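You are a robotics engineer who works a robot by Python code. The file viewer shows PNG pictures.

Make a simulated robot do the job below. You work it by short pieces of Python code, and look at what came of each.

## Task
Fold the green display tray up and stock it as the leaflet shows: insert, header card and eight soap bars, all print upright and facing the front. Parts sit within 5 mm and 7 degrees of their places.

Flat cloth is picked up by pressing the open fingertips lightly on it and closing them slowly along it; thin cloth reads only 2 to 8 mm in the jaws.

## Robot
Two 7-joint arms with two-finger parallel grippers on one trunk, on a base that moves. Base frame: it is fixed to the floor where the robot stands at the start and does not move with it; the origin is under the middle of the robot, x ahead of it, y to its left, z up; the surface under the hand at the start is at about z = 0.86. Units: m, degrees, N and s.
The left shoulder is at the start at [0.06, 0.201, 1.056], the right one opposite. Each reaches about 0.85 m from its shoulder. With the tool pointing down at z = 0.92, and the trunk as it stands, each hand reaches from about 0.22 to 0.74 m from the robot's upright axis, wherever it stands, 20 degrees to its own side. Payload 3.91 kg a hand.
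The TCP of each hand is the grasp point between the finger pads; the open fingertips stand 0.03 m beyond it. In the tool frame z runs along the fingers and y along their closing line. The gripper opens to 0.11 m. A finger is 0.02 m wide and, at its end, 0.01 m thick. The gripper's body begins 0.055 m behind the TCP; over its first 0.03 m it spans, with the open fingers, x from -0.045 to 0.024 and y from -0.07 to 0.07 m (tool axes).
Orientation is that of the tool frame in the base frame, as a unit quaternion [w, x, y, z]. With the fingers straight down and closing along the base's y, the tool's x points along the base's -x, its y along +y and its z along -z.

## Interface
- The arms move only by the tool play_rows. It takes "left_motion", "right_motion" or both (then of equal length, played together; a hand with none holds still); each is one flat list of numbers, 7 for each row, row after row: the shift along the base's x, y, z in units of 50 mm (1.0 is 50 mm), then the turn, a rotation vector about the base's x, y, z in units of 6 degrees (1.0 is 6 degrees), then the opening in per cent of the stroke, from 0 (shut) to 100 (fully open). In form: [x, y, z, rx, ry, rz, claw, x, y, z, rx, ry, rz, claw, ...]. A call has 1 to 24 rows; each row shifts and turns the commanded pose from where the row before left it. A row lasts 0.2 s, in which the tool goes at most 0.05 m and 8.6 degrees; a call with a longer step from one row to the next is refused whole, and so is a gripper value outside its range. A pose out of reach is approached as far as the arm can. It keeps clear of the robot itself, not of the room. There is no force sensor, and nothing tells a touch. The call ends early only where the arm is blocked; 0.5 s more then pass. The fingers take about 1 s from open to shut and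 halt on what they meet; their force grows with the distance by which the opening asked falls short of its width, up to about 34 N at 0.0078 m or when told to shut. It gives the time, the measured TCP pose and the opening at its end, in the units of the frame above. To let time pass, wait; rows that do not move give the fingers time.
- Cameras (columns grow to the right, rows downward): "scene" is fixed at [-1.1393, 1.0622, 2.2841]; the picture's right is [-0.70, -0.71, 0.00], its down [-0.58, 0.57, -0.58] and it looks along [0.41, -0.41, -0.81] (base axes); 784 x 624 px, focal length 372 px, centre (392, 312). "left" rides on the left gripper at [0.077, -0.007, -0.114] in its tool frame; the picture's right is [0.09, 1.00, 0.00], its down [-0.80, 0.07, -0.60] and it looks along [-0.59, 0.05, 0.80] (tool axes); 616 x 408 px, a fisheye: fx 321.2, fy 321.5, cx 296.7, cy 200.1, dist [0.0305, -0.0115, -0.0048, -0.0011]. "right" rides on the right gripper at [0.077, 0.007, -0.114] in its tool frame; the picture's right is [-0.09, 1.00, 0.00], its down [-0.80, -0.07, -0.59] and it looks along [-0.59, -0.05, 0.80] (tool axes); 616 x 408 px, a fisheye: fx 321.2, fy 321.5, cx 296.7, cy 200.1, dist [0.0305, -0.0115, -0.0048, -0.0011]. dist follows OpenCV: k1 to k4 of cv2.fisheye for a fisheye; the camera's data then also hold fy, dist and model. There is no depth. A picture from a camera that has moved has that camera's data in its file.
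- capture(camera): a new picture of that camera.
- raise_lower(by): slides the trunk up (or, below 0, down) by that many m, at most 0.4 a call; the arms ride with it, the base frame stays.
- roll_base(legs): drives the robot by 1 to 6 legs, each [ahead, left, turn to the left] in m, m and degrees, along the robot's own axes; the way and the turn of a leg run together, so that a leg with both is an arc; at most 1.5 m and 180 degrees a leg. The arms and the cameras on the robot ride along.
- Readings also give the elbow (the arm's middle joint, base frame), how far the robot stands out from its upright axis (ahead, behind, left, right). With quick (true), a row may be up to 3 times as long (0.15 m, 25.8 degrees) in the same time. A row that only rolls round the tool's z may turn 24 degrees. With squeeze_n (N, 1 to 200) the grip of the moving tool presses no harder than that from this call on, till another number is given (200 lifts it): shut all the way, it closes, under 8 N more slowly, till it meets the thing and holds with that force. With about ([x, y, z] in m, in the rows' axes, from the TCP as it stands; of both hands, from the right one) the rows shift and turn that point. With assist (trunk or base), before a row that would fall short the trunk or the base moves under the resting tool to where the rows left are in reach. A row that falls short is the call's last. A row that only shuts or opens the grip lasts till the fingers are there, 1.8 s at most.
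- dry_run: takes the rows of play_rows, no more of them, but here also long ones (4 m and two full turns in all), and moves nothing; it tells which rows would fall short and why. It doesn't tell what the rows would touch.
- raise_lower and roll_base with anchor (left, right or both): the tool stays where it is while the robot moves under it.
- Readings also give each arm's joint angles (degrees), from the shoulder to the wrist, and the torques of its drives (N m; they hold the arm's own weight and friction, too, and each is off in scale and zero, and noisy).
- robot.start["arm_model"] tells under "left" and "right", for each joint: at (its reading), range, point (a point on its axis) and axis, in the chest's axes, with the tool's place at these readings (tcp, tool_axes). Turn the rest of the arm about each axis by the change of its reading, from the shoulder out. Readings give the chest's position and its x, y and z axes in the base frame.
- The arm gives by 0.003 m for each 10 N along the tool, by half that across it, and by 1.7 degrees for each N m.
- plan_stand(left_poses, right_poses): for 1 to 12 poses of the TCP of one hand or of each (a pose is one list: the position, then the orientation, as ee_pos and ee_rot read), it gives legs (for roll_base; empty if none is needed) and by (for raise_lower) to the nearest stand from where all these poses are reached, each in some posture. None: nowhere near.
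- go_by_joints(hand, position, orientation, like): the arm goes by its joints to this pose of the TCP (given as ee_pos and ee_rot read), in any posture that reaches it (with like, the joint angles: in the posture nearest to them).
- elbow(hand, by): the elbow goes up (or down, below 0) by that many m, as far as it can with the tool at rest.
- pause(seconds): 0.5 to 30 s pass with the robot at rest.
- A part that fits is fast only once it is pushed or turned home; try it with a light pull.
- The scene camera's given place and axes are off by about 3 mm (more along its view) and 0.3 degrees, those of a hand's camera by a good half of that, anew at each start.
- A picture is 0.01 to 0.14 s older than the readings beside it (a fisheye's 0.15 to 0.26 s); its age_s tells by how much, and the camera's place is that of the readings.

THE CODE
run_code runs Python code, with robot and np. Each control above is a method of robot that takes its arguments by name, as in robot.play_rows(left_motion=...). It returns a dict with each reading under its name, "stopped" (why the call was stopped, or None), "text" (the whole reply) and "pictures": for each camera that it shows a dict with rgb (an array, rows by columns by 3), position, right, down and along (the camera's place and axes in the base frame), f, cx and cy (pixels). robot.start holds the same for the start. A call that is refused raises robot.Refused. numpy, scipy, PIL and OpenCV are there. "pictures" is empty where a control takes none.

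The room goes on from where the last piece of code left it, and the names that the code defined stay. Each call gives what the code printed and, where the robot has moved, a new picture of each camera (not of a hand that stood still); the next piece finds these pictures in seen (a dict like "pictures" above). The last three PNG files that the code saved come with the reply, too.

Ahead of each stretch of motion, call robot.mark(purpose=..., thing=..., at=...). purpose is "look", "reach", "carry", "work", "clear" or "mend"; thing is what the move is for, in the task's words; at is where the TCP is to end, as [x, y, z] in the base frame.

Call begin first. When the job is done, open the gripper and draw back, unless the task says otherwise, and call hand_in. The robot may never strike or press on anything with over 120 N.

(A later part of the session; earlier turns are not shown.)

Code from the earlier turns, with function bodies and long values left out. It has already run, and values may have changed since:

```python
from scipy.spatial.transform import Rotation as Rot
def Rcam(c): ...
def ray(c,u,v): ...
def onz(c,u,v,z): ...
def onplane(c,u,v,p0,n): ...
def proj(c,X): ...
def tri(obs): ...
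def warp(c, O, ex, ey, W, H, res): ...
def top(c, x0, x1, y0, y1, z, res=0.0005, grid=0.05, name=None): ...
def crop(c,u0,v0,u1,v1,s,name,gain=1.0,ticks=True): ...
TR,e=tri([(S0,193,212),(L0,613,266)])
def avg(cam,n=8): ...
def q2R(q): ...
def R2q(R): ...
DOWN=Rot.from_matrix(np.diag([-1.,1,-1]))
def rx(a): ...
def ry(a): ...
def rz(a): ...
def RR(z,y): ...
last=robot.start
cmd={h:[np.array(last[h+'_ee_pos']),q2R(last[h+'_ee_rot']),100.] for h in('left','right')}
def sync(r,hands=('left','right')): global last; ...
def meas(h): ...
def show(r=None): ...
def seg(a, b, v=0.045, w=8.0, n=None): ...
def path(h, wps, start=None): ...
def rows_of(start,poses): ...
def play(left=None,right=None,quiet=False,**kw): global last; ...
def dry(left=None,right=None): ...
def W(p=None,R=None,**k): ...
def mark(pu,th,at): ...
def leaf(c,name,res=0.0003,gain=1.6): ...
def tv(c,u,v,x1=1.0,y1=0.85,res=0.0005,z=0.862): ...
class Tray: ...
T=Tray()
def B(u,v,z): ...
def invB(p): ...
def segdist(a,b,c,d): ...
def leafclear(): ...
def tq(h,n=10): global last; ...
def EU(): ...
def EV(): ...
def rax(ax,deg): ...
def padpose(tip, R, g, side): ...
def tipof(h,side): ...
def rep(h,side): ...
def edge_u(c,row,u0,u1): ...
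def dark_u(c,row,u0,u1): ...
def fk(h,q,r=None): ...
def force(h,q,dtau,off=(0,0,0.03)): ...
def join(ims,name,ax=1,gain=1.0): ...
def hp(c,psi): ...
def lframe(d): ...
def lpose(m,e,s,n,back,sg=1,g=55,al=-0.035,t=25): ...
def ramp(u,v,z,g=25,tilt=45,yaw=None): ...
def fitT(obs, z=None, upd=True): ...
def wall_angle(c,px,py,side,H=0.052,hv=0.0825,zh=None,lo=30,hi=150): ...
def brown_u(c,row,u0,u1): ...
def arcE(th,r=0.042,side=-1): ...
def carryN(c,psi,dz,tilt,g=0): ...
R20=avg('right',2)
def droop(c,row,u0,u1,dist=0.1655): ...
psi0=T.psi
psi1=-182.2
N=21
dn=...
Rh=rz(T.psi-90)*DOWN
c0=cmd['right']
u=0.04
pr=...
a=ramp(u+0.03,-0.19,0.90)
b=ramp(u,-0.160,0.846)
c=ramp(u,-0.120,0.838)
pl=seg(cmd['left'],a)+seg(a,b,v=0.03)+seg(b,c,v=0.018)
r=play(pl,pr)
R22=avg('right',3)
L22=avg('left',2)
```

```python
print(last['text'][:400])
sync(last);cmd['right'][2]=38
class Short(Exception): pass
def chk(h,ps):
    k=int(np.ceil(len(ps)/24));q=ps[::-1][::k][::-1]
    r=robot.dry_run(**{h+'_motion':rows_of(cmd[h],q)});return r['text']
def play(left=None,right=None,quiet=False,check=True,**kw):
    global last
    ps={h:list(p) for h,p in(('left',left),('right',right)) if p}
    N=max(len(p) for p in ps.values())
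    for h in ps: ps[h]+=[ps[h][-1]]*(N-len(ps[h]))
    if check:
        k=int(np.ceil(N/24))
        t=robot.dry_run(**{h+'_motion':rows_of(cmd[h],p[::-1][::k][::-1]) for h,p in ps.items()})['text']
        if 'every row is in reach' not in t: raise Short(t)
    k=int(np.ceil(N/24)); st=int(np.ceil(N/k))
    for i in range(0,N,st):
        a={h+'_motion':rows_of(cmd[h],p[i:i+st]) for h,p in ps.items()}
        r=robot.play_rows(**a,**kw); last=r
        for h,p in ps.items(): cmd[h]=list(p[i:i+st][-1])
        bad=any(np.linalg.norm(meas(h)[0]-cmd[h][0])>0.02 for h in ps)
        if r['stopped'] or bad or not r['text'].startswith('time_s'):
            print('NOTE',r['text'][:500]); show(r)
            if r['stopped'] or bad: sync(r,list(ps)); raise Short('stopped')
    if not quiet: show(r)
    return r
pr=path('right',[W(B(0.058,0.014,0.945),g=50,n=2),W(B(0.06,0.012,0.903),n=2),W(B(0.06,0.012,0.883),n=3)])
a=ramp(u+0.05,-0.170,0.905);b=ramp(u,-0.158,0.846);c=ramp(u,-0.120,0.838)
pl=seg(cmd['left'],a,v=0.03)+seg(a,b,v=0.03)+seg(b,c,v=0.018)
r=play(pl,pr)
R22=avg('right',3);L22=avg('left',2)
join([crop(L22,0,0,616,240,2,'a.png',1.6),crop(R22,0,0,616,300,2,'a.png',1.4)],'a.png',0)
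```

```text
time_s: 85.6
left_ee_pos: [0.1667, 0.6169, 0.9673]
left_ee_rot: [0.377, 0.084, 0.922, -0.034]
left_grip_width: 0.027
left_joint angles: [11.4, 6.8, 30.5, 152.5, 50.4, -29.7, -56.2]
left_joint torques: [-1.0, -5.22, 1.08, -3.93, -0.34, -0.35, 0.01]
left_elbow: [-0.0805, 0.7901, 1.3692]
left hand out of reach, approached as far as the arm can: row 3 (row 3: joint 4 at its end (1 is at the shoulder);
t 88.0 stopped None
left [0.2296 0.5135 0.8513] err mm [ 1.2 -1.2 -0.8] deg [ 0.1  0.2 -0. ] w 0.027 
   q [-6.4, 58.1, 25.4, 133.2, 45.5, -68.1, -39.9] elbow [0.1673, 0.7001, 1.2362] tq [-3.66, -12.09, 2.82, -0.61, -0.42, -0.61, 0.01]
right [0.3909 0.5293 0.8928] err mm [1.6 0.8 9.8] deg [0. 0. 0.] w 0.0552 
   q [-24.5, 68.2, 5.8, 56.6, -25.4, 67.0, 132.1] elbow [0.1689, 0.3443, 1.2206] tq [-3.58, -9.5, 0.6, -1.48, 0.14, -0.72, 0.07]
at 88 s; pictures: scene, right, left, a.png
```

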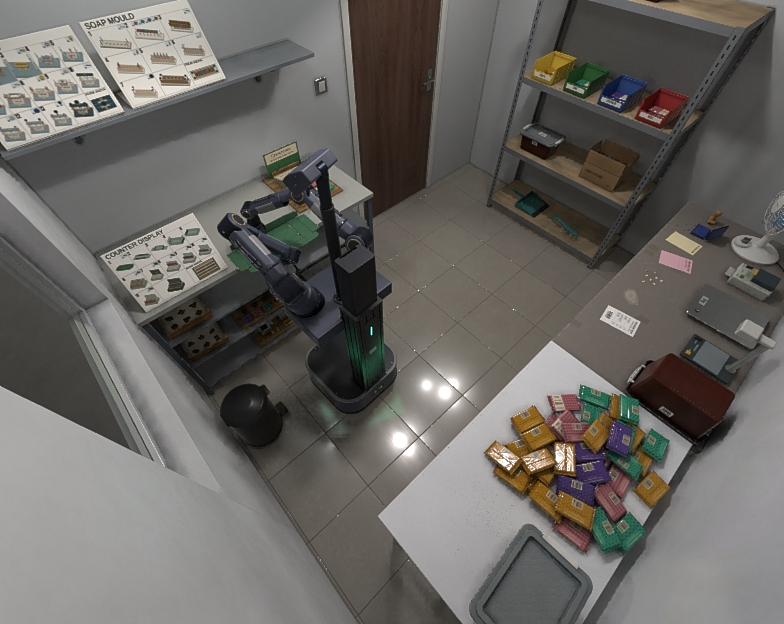

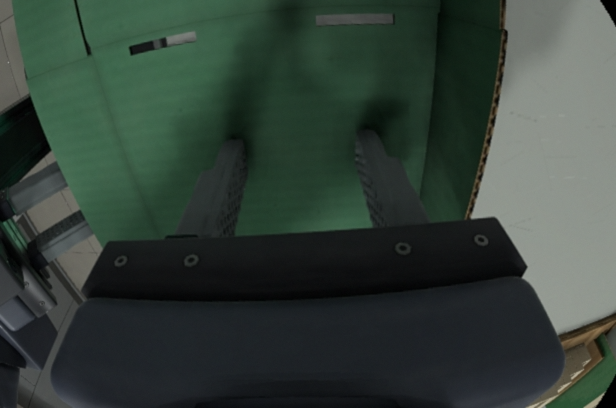

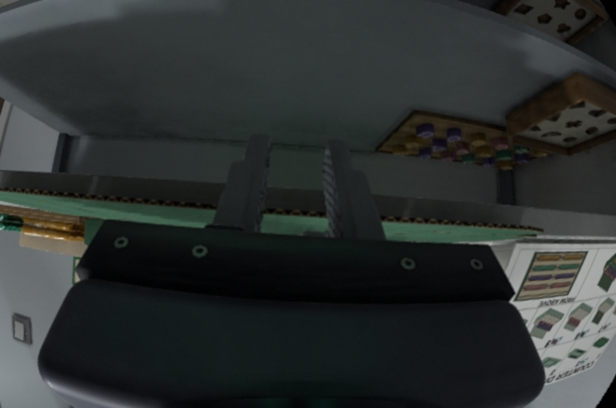

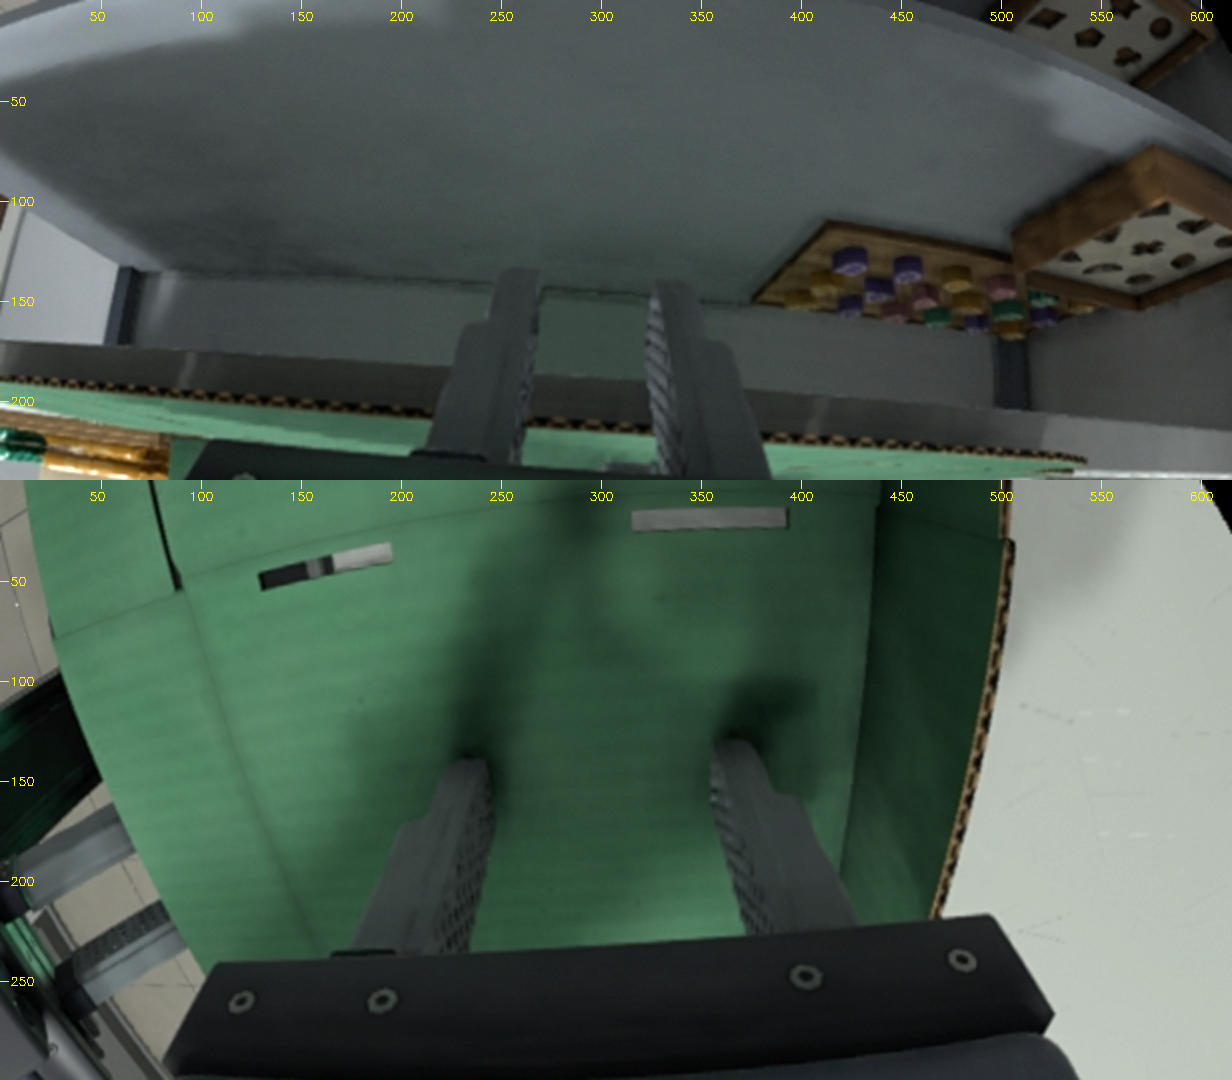

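```python
fitT([(R22,129.5,50.5,(0.1265,-0.0608)),(R22,195,35.5,(0.1265,-0.0268)),(R22,315,20,(0.1265,0.0268)),(R22,393,18,(0.1265,0.0608))],z=0.8627)
print('front wall',[wall_angle(R22,brown_u(R22,row,455,520),row,1) for row in(70,110,150,190)])
free=np.array(last['left_joint torques'])
sweep=[ramp(u,v,z) for v,z in[(-0.118,0.852),(-0.116,0.866),(-0.114,0.878),(-0.110,0.888),(-0.103,0.897)]]+[ramp(u,*arcE(th)) for th in(75,90,105,118,130,138,143,143,143)]
mark('work','back wall of the tray',sweep[-1][0])
r=play(sweep,quiet=True)
print(force('left',last['left_joint angles'],np.array(last['left_joint torques'])-free)[0],r['right_ee_pos'],r['right_joint torques'])
L23=avg('left',2);R23=avg('right',3)
join([crop(L23,0,0,616,240,2,'a.png',1.6),crop(R23,0,0,616,300,2,'a.png',1.4)],'a.png',0)
```

```text
fit [ 0.3744  0.4698 -2.2076] res mm [-0.5  0.  -0.3  0.   0.4 -0.   0.3  0. ]
front wall [[89.0], [89.0], [89.0], [89.5]]
[ 13.9809  -3.6476 -12.8924] [0.393, 0.5291, 0.8932] [-4.24, -8.85, 1.28, 0.15, 0.64, 0.5, 0.05]
at 91 s; pictures: scene, left, a.png
```

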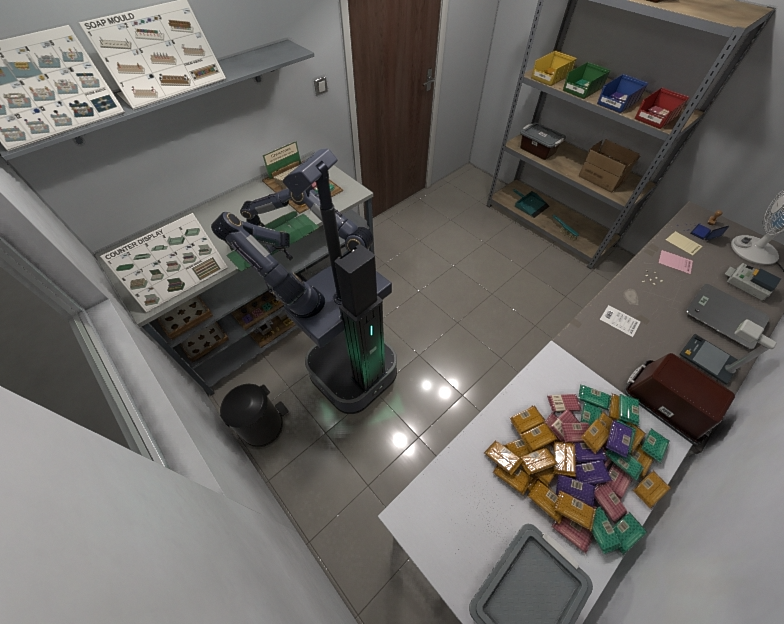

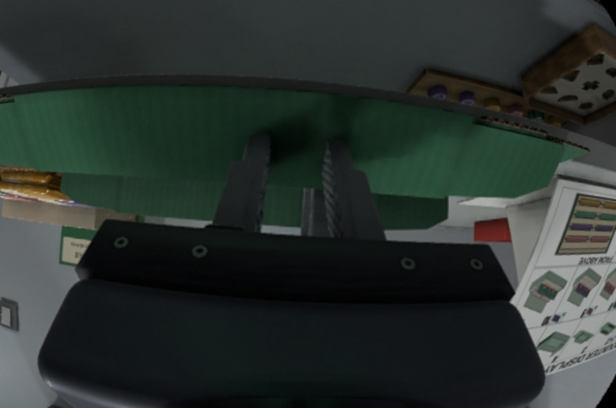

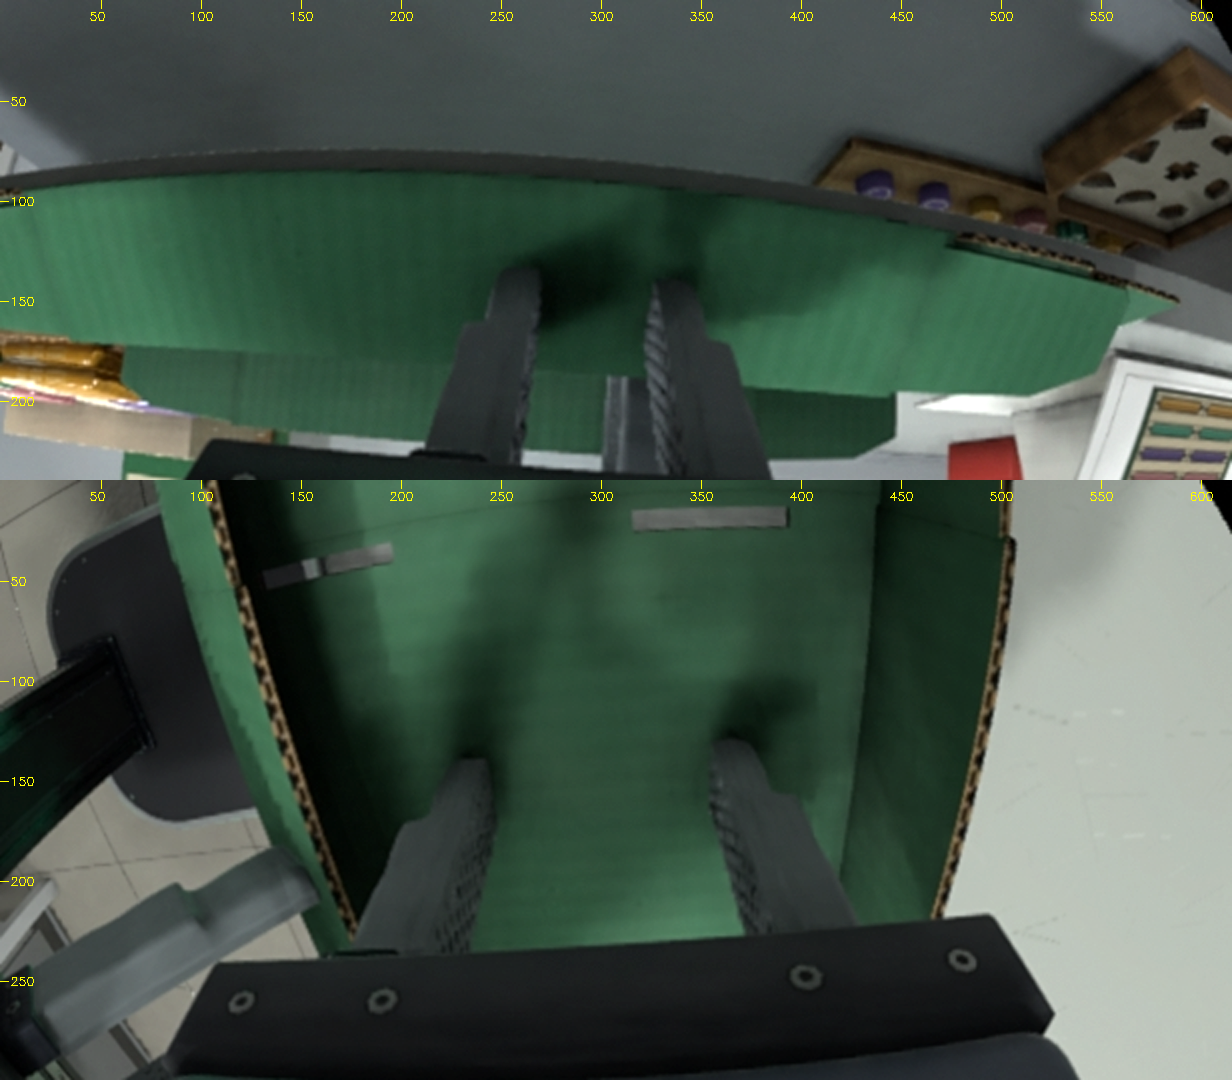

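```python
fitT([(R23,195.5,35.5,(0.1265,-0.0268)),(R23,315.5,20,(0.1265,0.0268)),(R23,393,18,(0.1265,0.0608))],z=0.8627)
an=[wall_angle(R23,brown_u(R23,row,115,185),row,-1,hi=170) for row in(70,110,150,190)];print(an)
if np.mean([a[-1] for a in an])>131:
    ps=[ramp(u,v,z) for v,z in[(-0.070,0.901),(-0.090,0.904),(-0.112,0.906)]]
    mark('clear','back wall of the tray',ps[-1][0])
    r=play(ps,quiet=True)
    R24=avg('right',3)
    print([wall_angle(R24,brown_u(R24,row,20,150),row,-1) for row in(70,110,150,190)])
    crop(R24,0,0,616,300,2,'a.png',1.4)
```

```text
fit [ 0.3761  0.4702 -2.3412] res mm [-0.3  0.   0.2 -0.   0.1  0. ]
[[135.5], [136.0], [136.0], [136.0]]
[[92.0], [89.5], [90.0], [89.5]]
at 92 s; pictures: scene, left, a.png
```

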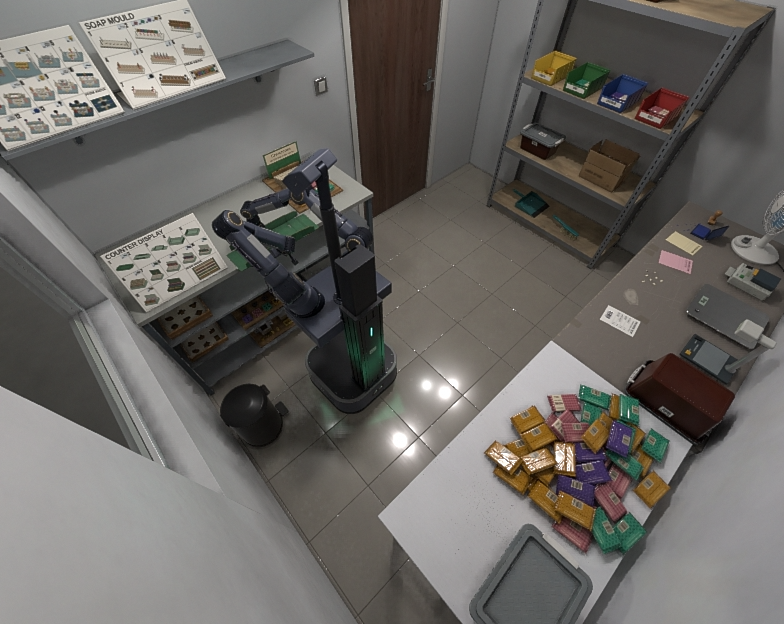

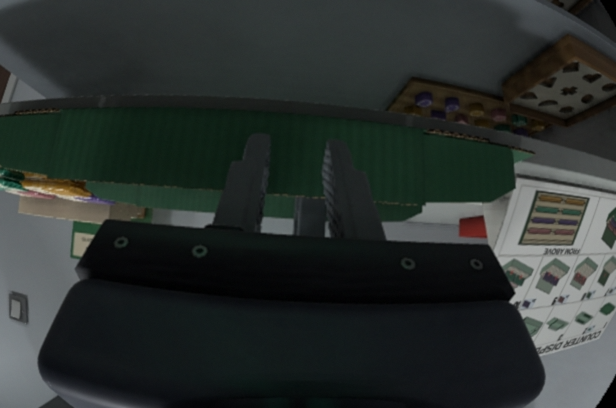

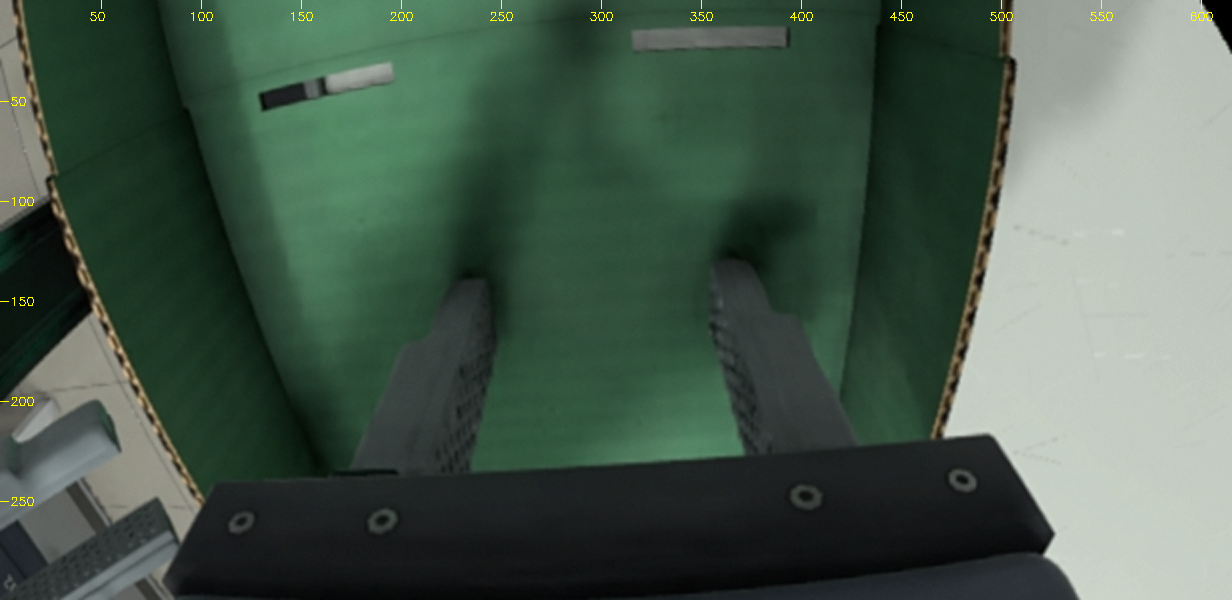

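```python
def earpose(su,sv,al,R,r=0.048,zt=0.885,hs=(0.0145,0.010)):
    a=np.radians(al);d=np.array([su*np.cos(a),-sv*np.sin(a)]);n=np.array([su*np.sin(a),sv*np.cos(a)])
    p=np.array([su*0.1305,sv*0.0825])+r*d+n*(0.0015+hs[0]*abs(n[0])+hs[1]*abs(n[1]))
    return [B(p[0],p[1],zt+0.03),R,0]
Rd=rz(T.psi)*DOWN
Rh=rz(T.psi-90)*DOWN
pr=path('right',[W(d=[0,0,0.018],n=1),W(B(-0.06,0.012,0.902),Rh,n=3),W(B(-0.06,0.012,0.886),n=2)])
s0=earpose(1,-1,-14,Rd)
m=[B(0.13,-0.135,0.918),rz(T.psi)*ry(-18)*DOWN,5]
pl=seg(cmd['left'],m)+seg(m,s0,w=7)
mark('reach','left near ear of the tray',s0[0])
r=play(pl,pr,quiet=True)
sw=[earpose(1,-1,al,Rd) for al in(0,18,36,54,72,90,106,120,132,140,140)]
mark('work','left near ear of the tray',sw[-1][0])
r=play(sw)
L25=avg('left',3);R25=avg('right',2)
join([crop(L25,0,0,616,240,2,'a.png',1.6),crop(R25,0,0,616,300,2,'a.png',1.4)],'a.png',0)
top(L25,0.25,0.5,0.45,0.75,0.911,0.0004,0.05,'b.png')
```

```text
t 96.2 stopped None
left [0.3426 0.5752 0.9139] err mm [-0.4 -2.  -1.1] deg [ 0.2 -0.3 -0.1] w 0.0 
   q [8.0, 50.3, 34.2, 86.7, 129.3, -66.3, -137.2] elbow [0.1355, 0.7795, 1.2451] tq [-5.42, -15.19, 5.15, -3.71, 0.29, 0.14, -0.04]
right [0.3872 0.4116 0.893 ] err mm [1.5 1.9 7. ] deg [-0.1  0.1  0.2] w 0.0549 
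   q [-13.8, 56.5, 4.8, 72.3, -27.1, 60.2, 124.7] elbow [0.1553, 0.2647, 1.2556] tq [-4.32, -13.03, 1.4, -2.61, 0.14, -0.1, 0.02]
at 96 s; pictures: scene, right, left, a.png, b.png
```

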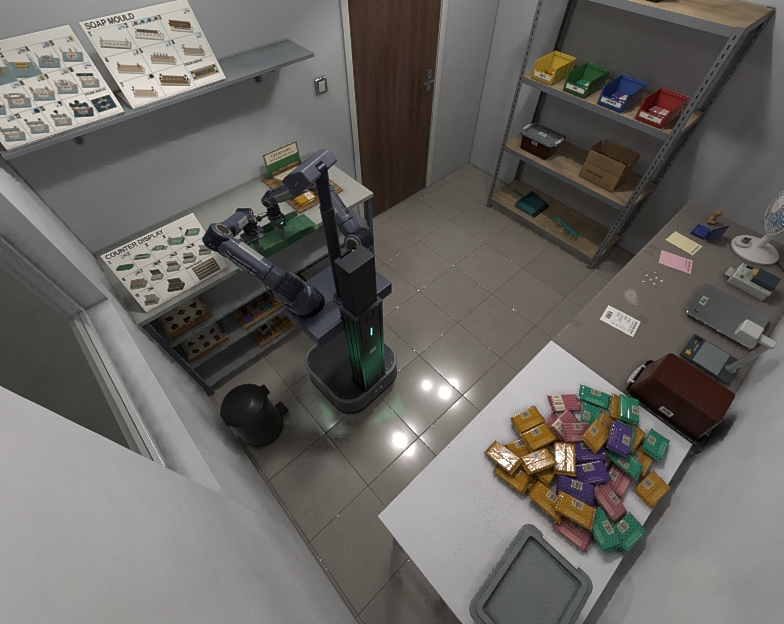

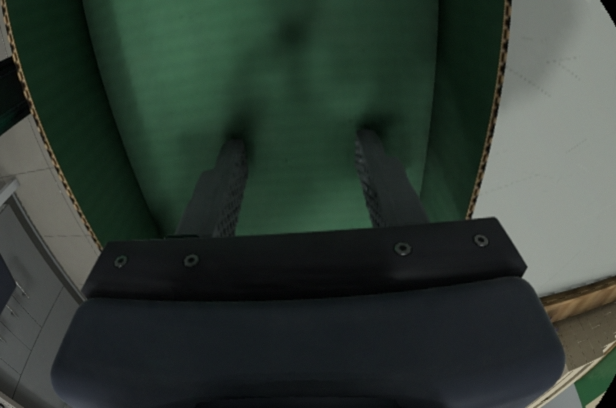

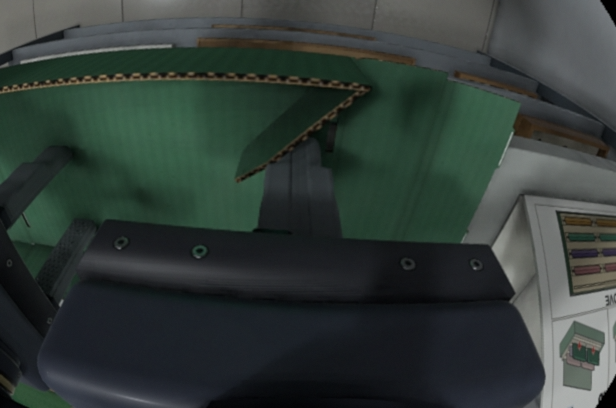

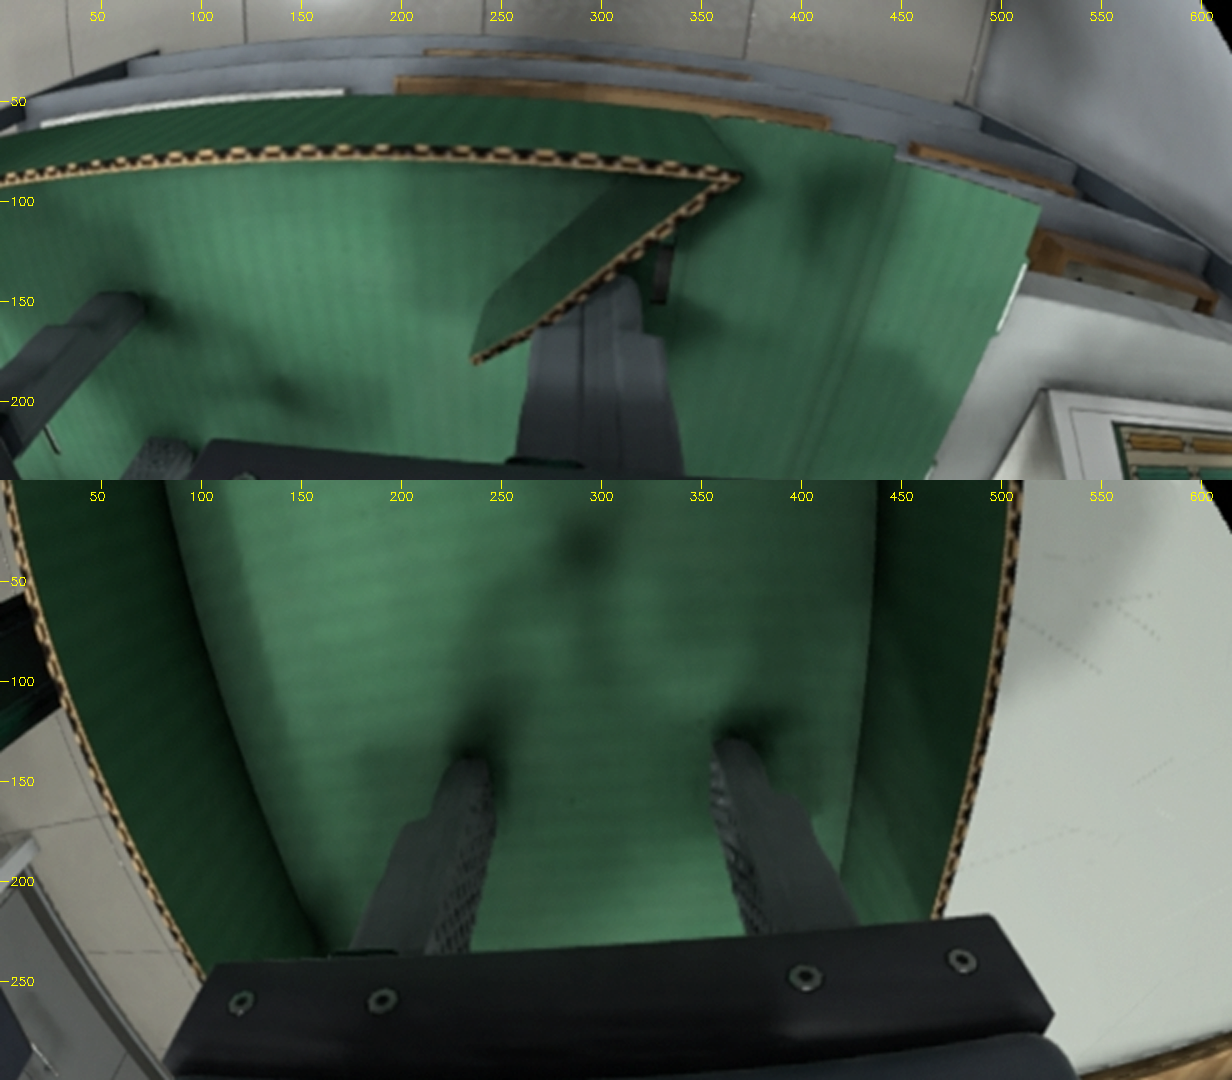

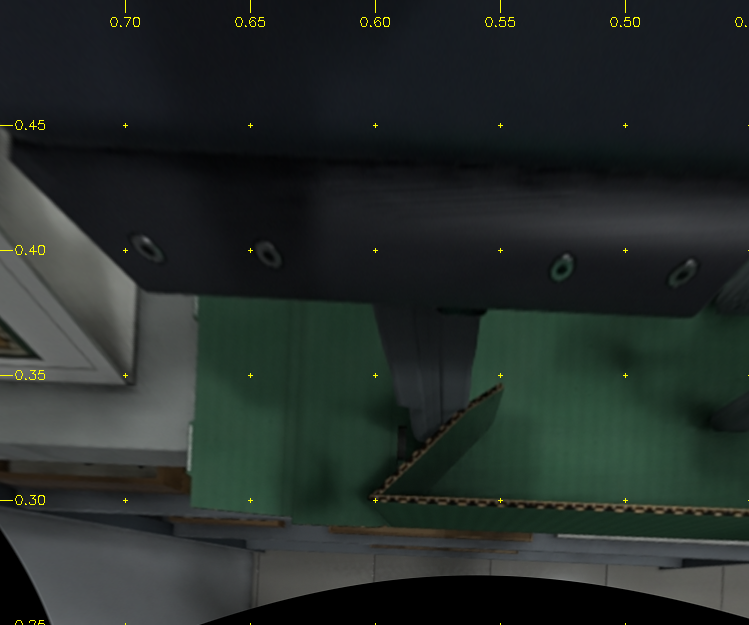

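```python
bk=[earpose(1,-1,115,Rd),earpose(1,-1,88,Rd),earpose(1,-1,68,Rd,r=0.055,zt=0.897)]
mark('reach','left far ear of the tray',earpose(1,1,-14,Rd)[0])
r=play(bk,quiet=True)
L26=avg('left',2)
top(L26,0.25,0.5,0.45,0.75,0.911,0.0004,0.05,'b.png')
s0=earpose(1,1,-12,Rd,r=0.045)
pl=path('left',[W(B(0.168,0.02,0.952),n=1),W(B(0.172,0.062,0.958),n=1),W(s0[0]+[0,0,0.042],n=1),W(s0[0],n=2)])
r=play(pl)
TRn=TR+[0,0.007,0];print(leafclear())
```

```text
Traceback (most recent call last):
  File "code54", line 9, in <module>
    r=play(pl)
  File "code50", line 20, in play
    r=robot.play_rows(**a,**kw); last=r
Refused: row 1 steps farther than a row can; nothing moved
at 97 s; pictures: scene, left, b.png
```

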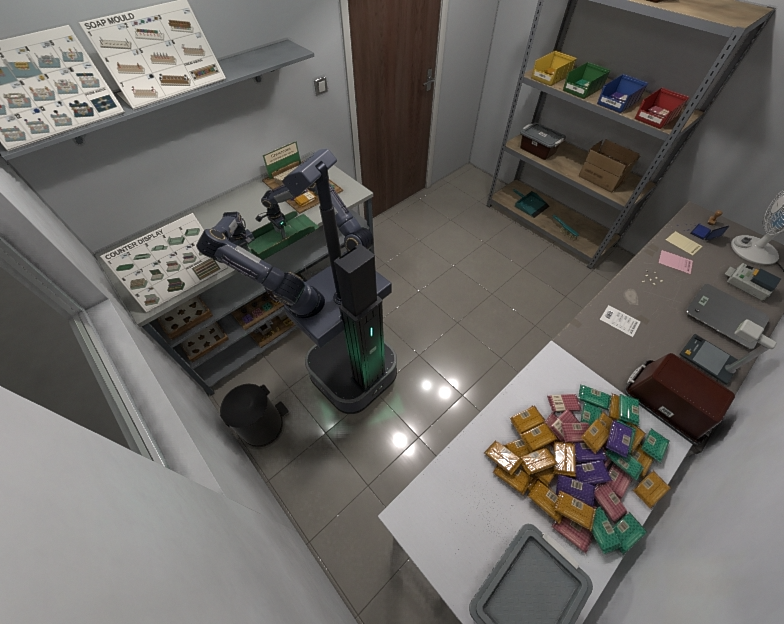

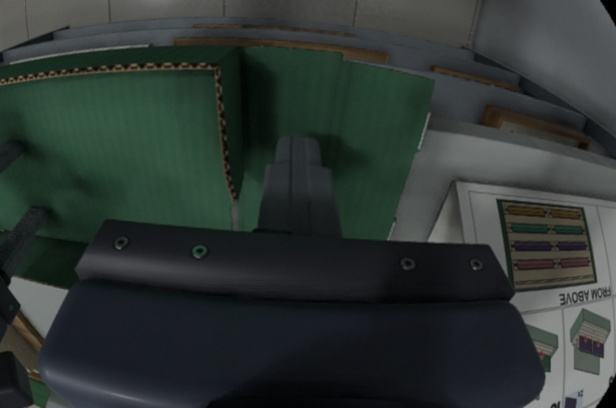

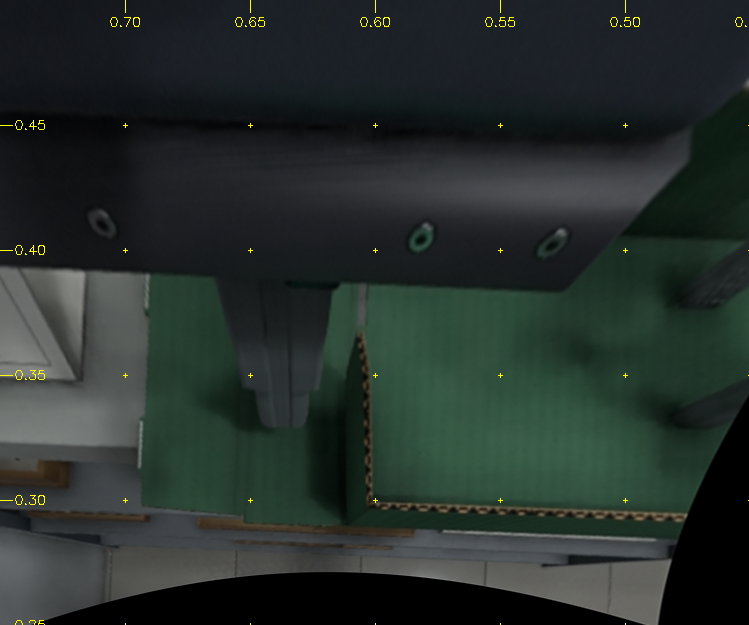

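```python
def seg(a,b,v=0.045,w=8.0,n=None):
    d=np.linalg.norm(b[0]-a[0]); rv=(b[1]*a[1].inv()).as_rotvec(); an=np.degrees(np.linalg.norm(rv))
    if n is None: n=max(1,int(np.ceil(d/v-1e-6)),int(np.ceil(an/w-1e-6)))
    n=max(n,int(np.ceil(d/0.0495)),int(np.ceil(an/8.5)))
    return [[a[0]+(b[0]-a[0])*i/n,Rot.from_rotvec(rv*i/n)*a[1],a[2]+(b[2]-a[2])*i/n] for i in range(1,n+1)]
def chain(h,poses,start=None,**k):
    cur=start or cmd[h];o=[]
    for p in poses: o+=seg(cur,p,**k);cur=p
    return o
pl=path('left',[W(B(0.168,0.02,0.952),n=1),W(B(0.172,0.062,0.958),n=1),W(s0[0]+[0,0,0.042],n=1),W(s0[0],n=2)])
r=play(pl,quiet=True);print(leafclear(),r['left_joint angles'])
sw=[earpose(1,1,al,Rd) for al in(0,18,36,54,72,90,106,120,132,141,141,115,88)]+[earpose(1,1,68,Rd,r=0.055,zt=0.90)]
mark('work','left far ear of the tray',sw[9][0])
r=play(sw)
L27=avg('left',3)
top(L27,0.3,0.55,0.45,0.75,0.911,0.0004,0.05,'b.png')
```

```text
0.111 [5.1, 68.5, 32.6, 41.2, 129.2, -82.1, -162.7]
t 102.4 stopped None
left [0.4199 0.6356 0.9304] err mm [-1.6 -1.3  0.4] deg [ 0.1 -0.2 -0.1] w 0.0 
   q [11.0, 55.9, 34.5, 66.7, 129.9, -74.8, -152.6] elbow [0.1538, 0.7829, 1.219] tq [-6.15, -16.52, 4.12, -4.25, 0.07, -0.08, -0.04]
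right [0.3872 0.4116 0.893 ] err mm [1.5 1.9 7. ] deg [-0.1  0.1  0.2] w 0.0549 
   q [-13.8, 56.6, 4.8, 72.4, -27.1, 60.0, 124.7] elbow [0.1546, 0.2668, 1.2546] tq [-4.46, -13.1, 1.37, -2.64, 0.12, -0.04, 0.06]
at 102 s; pictures: scene, left, b.png
```

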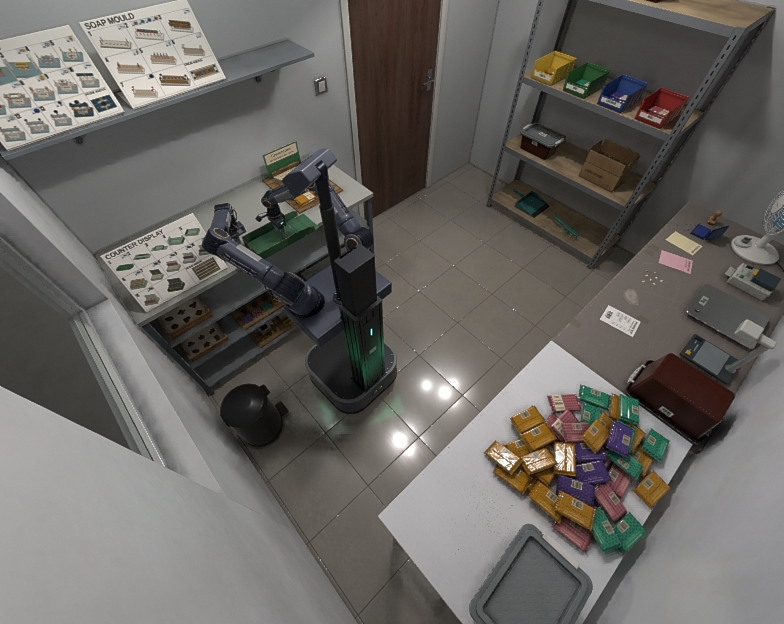

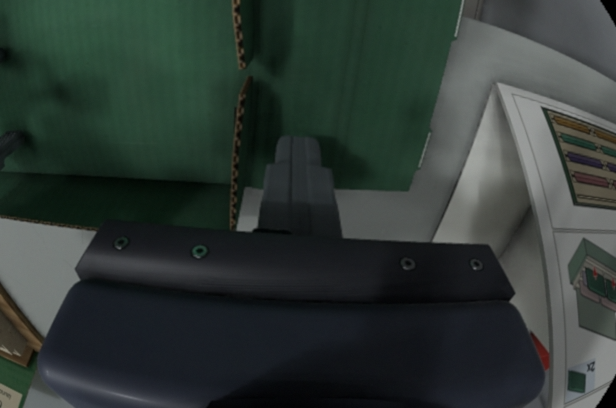

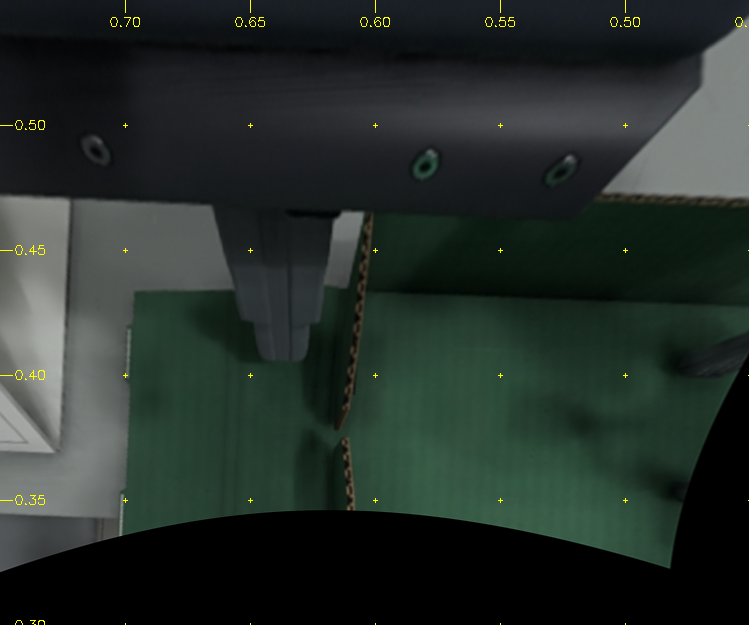

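```python
R27=avg('right',3)
print('far',[wall_angle(R27,brown_u(R27,row,455,540),row,1) for row in(70,110,150,190)],'near',[wall_angle(R27,brown_u(R27,row,10,110),row,-1) for row in(110,150,190)])
s0=earpose(-1,1,-14,Rd,r=0.045)
pr=path('right',[W(B(-0.065,0.012,0.955),n=2),W(B(-0.17,0.075,0.962),rz(T.psi-15)*DOWN,g=8,n=9),W(s0[0]+[0,0,0.04],Rd,g=0,n=2),W(s0[0],n=2)])
pl=[cmd['left']]*3+path('left',[W(B(0.16,0.035,0.958),n=2),W(B(0.075,0.005,0.958),g=45,n=5),W(B(0.05,0.0,0.935),g=60,n=1),W(B(0.05,0,0.903),n=2),W(B(0.05,0,0.886),n=2)])
print(len(pl),len(pr))
mark('reach','right far ear of the tray',s0[0])
r=play(pl,pr)
L28=avg('left',3);R28=avg('right',2)
join([crop(L28,0,0,616,240,2,'a.png',1.6),crop(R28,0,0,616,300,2,'a.png',1.4)],'a.png',0)
```

```text
far [[86.5], [86.5], [87.0], [86.0]] near [[88.5], [88.0], [89.0]]
15 15
t 106.6 stopped None
left [0.3797 0.5186 0.8932] err mm [ 1.5 -1.5  7.2] deg [ 0.1 -0.2 -0.1] w 0.0655 
   q [0.6, 60.8, 33.0, 73.9, 127.9, -69.0, -135.9] elbow [0.174, 0.7317, 1.2092] tq [-4.16, -8.7, 1.72, -1.92, -0.09, 1.26, 0.03]
right [0.4786 0.2961 0.9173] err mm [1.9 0.8 2.3] deg [-0.2  0.2  0.3] w 0.0001 
   q [2.8, 64.3, 20.7, 45.7, -39.5, 78.1, 20.2] elbow [0.1883, 0.2005, 1.1868] tq [-6.52, -20.62, 2.58, -4.64, 0.0, 0.07, 0.06]
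at 107 s; pictures: scene, right, left, a.png
```

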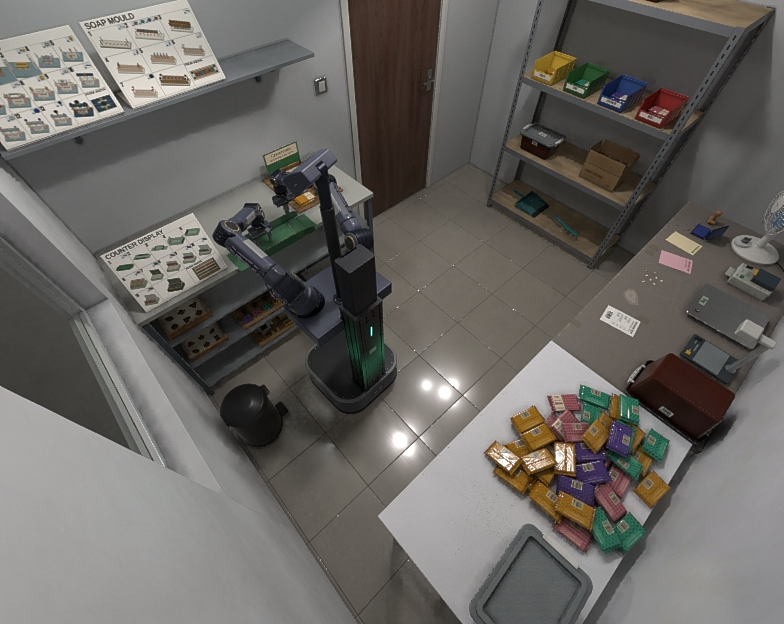

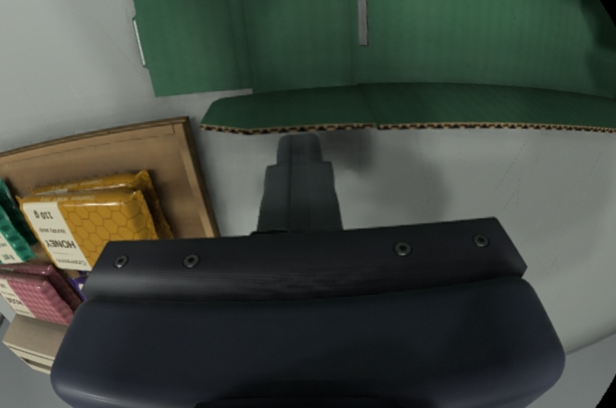

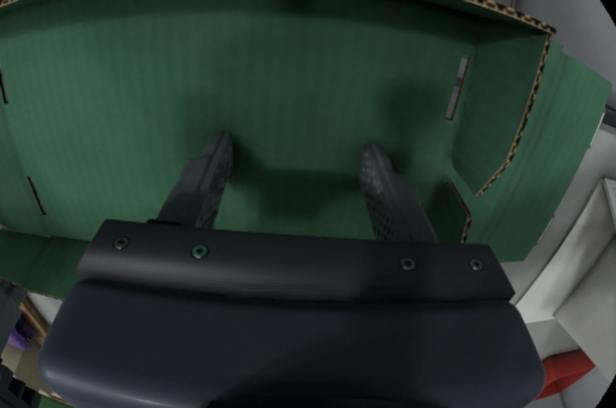

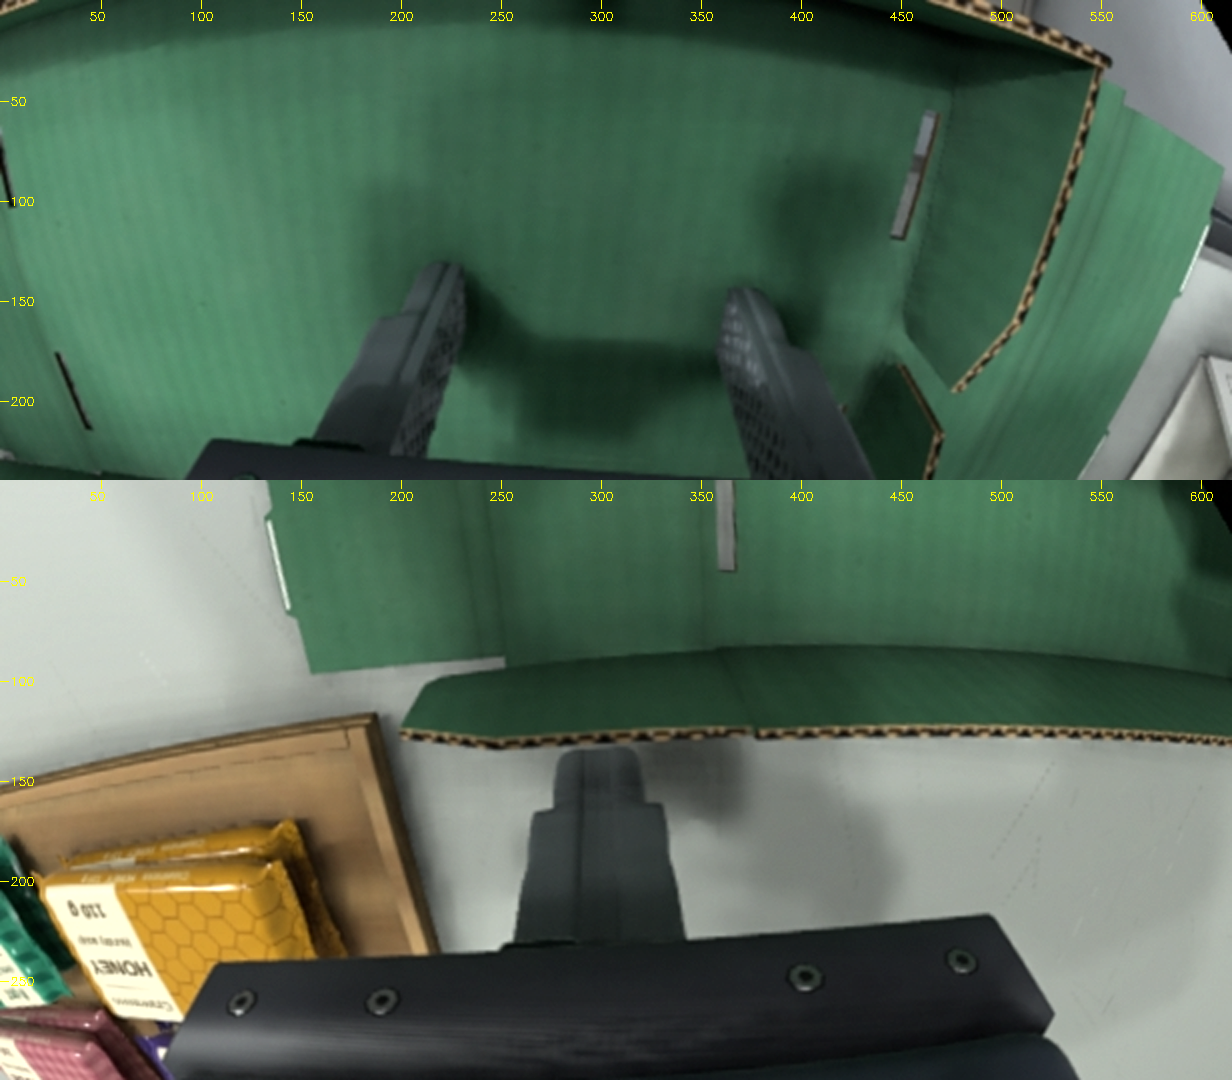

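```python
sw=[earpose(-1,1,al,Rd,zt=0.883) for al in(0,18,36,54,72,90,106,120,132,144,144,115,88)]+[earpose(-1,1,68,Rd,r=0.055,zt=0.90)]
mark('work','right far ear of the tray',sw[9][0])
r=play(right=chain('right',sw),quiet=True)
R29=avg('right',2)
a=top(R29,0.3,0.55,0.2,0.45,0.911,0.0004,0.05)
s0=earpose(-1,-1,-14,Rd,r=0.045,zt=0.883)
pr=path('right',[W(B(-0.168,-0.01,0.952),n=1),W(B(-0.172,-0.06,0.958),n=1),W(s0[0]+[0,0,0.042],n=1),W(s0[0],n=2)])
mark('reach','right near ear of the tray',s0[0])
r=play(right=pr,quiet=True)
sw=[earpose(-1,-1,al,Rd,zt=0.883) for al in(0,18,36,54,72,90,106,120,132,141,141,115,88)]+[earpose(-1,-1,68,Rd,r=0.055,zt=0.89)]
mark('work','right near ear of the tray',sw[9][0])
r=play(right=chain('right',sw))
R30=avg('right',2);L30=avg('left',2)
b=top(R30,0.25,0.5,0.2,0.45,0.911,0.0004,0.05)
join([a,b],'a.png',1,1.3)
crop(L30,0,0,616,300,2,'b.png',1.6)
```

```text
t 115.0 stopped None
left [0.3801 0.5184 0.8932] err mm [ 1.9 -1.7  7.2] deg [-0.  -0.3  0. ] w 0.0656 
   q [0.6, 60.8, 33.0, 73.8, 127.8, -68.9, -135.9] elbow [0.1771, 0.7283, 1.2109] tq [-3.95, -8.53, 1.08, -1.47, 0.0, 0.54, 0.01]
right [0.3315 0.304  0.9223] err mm [0.7 0.5 2.3] deg [0.  0.1 0.3] w 0.0001 
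   q [7.8, 41.9, 22.6, 91.3, -40.8, 60.4, 36.7] elbow [0.1071, 0.1518, 1.2814] tq [-4.73, -14.99, 3.37, -4.23, 0.08, 0.18, 0.0]
at 115 s; pictures: scene, right, a.png, b.png
```

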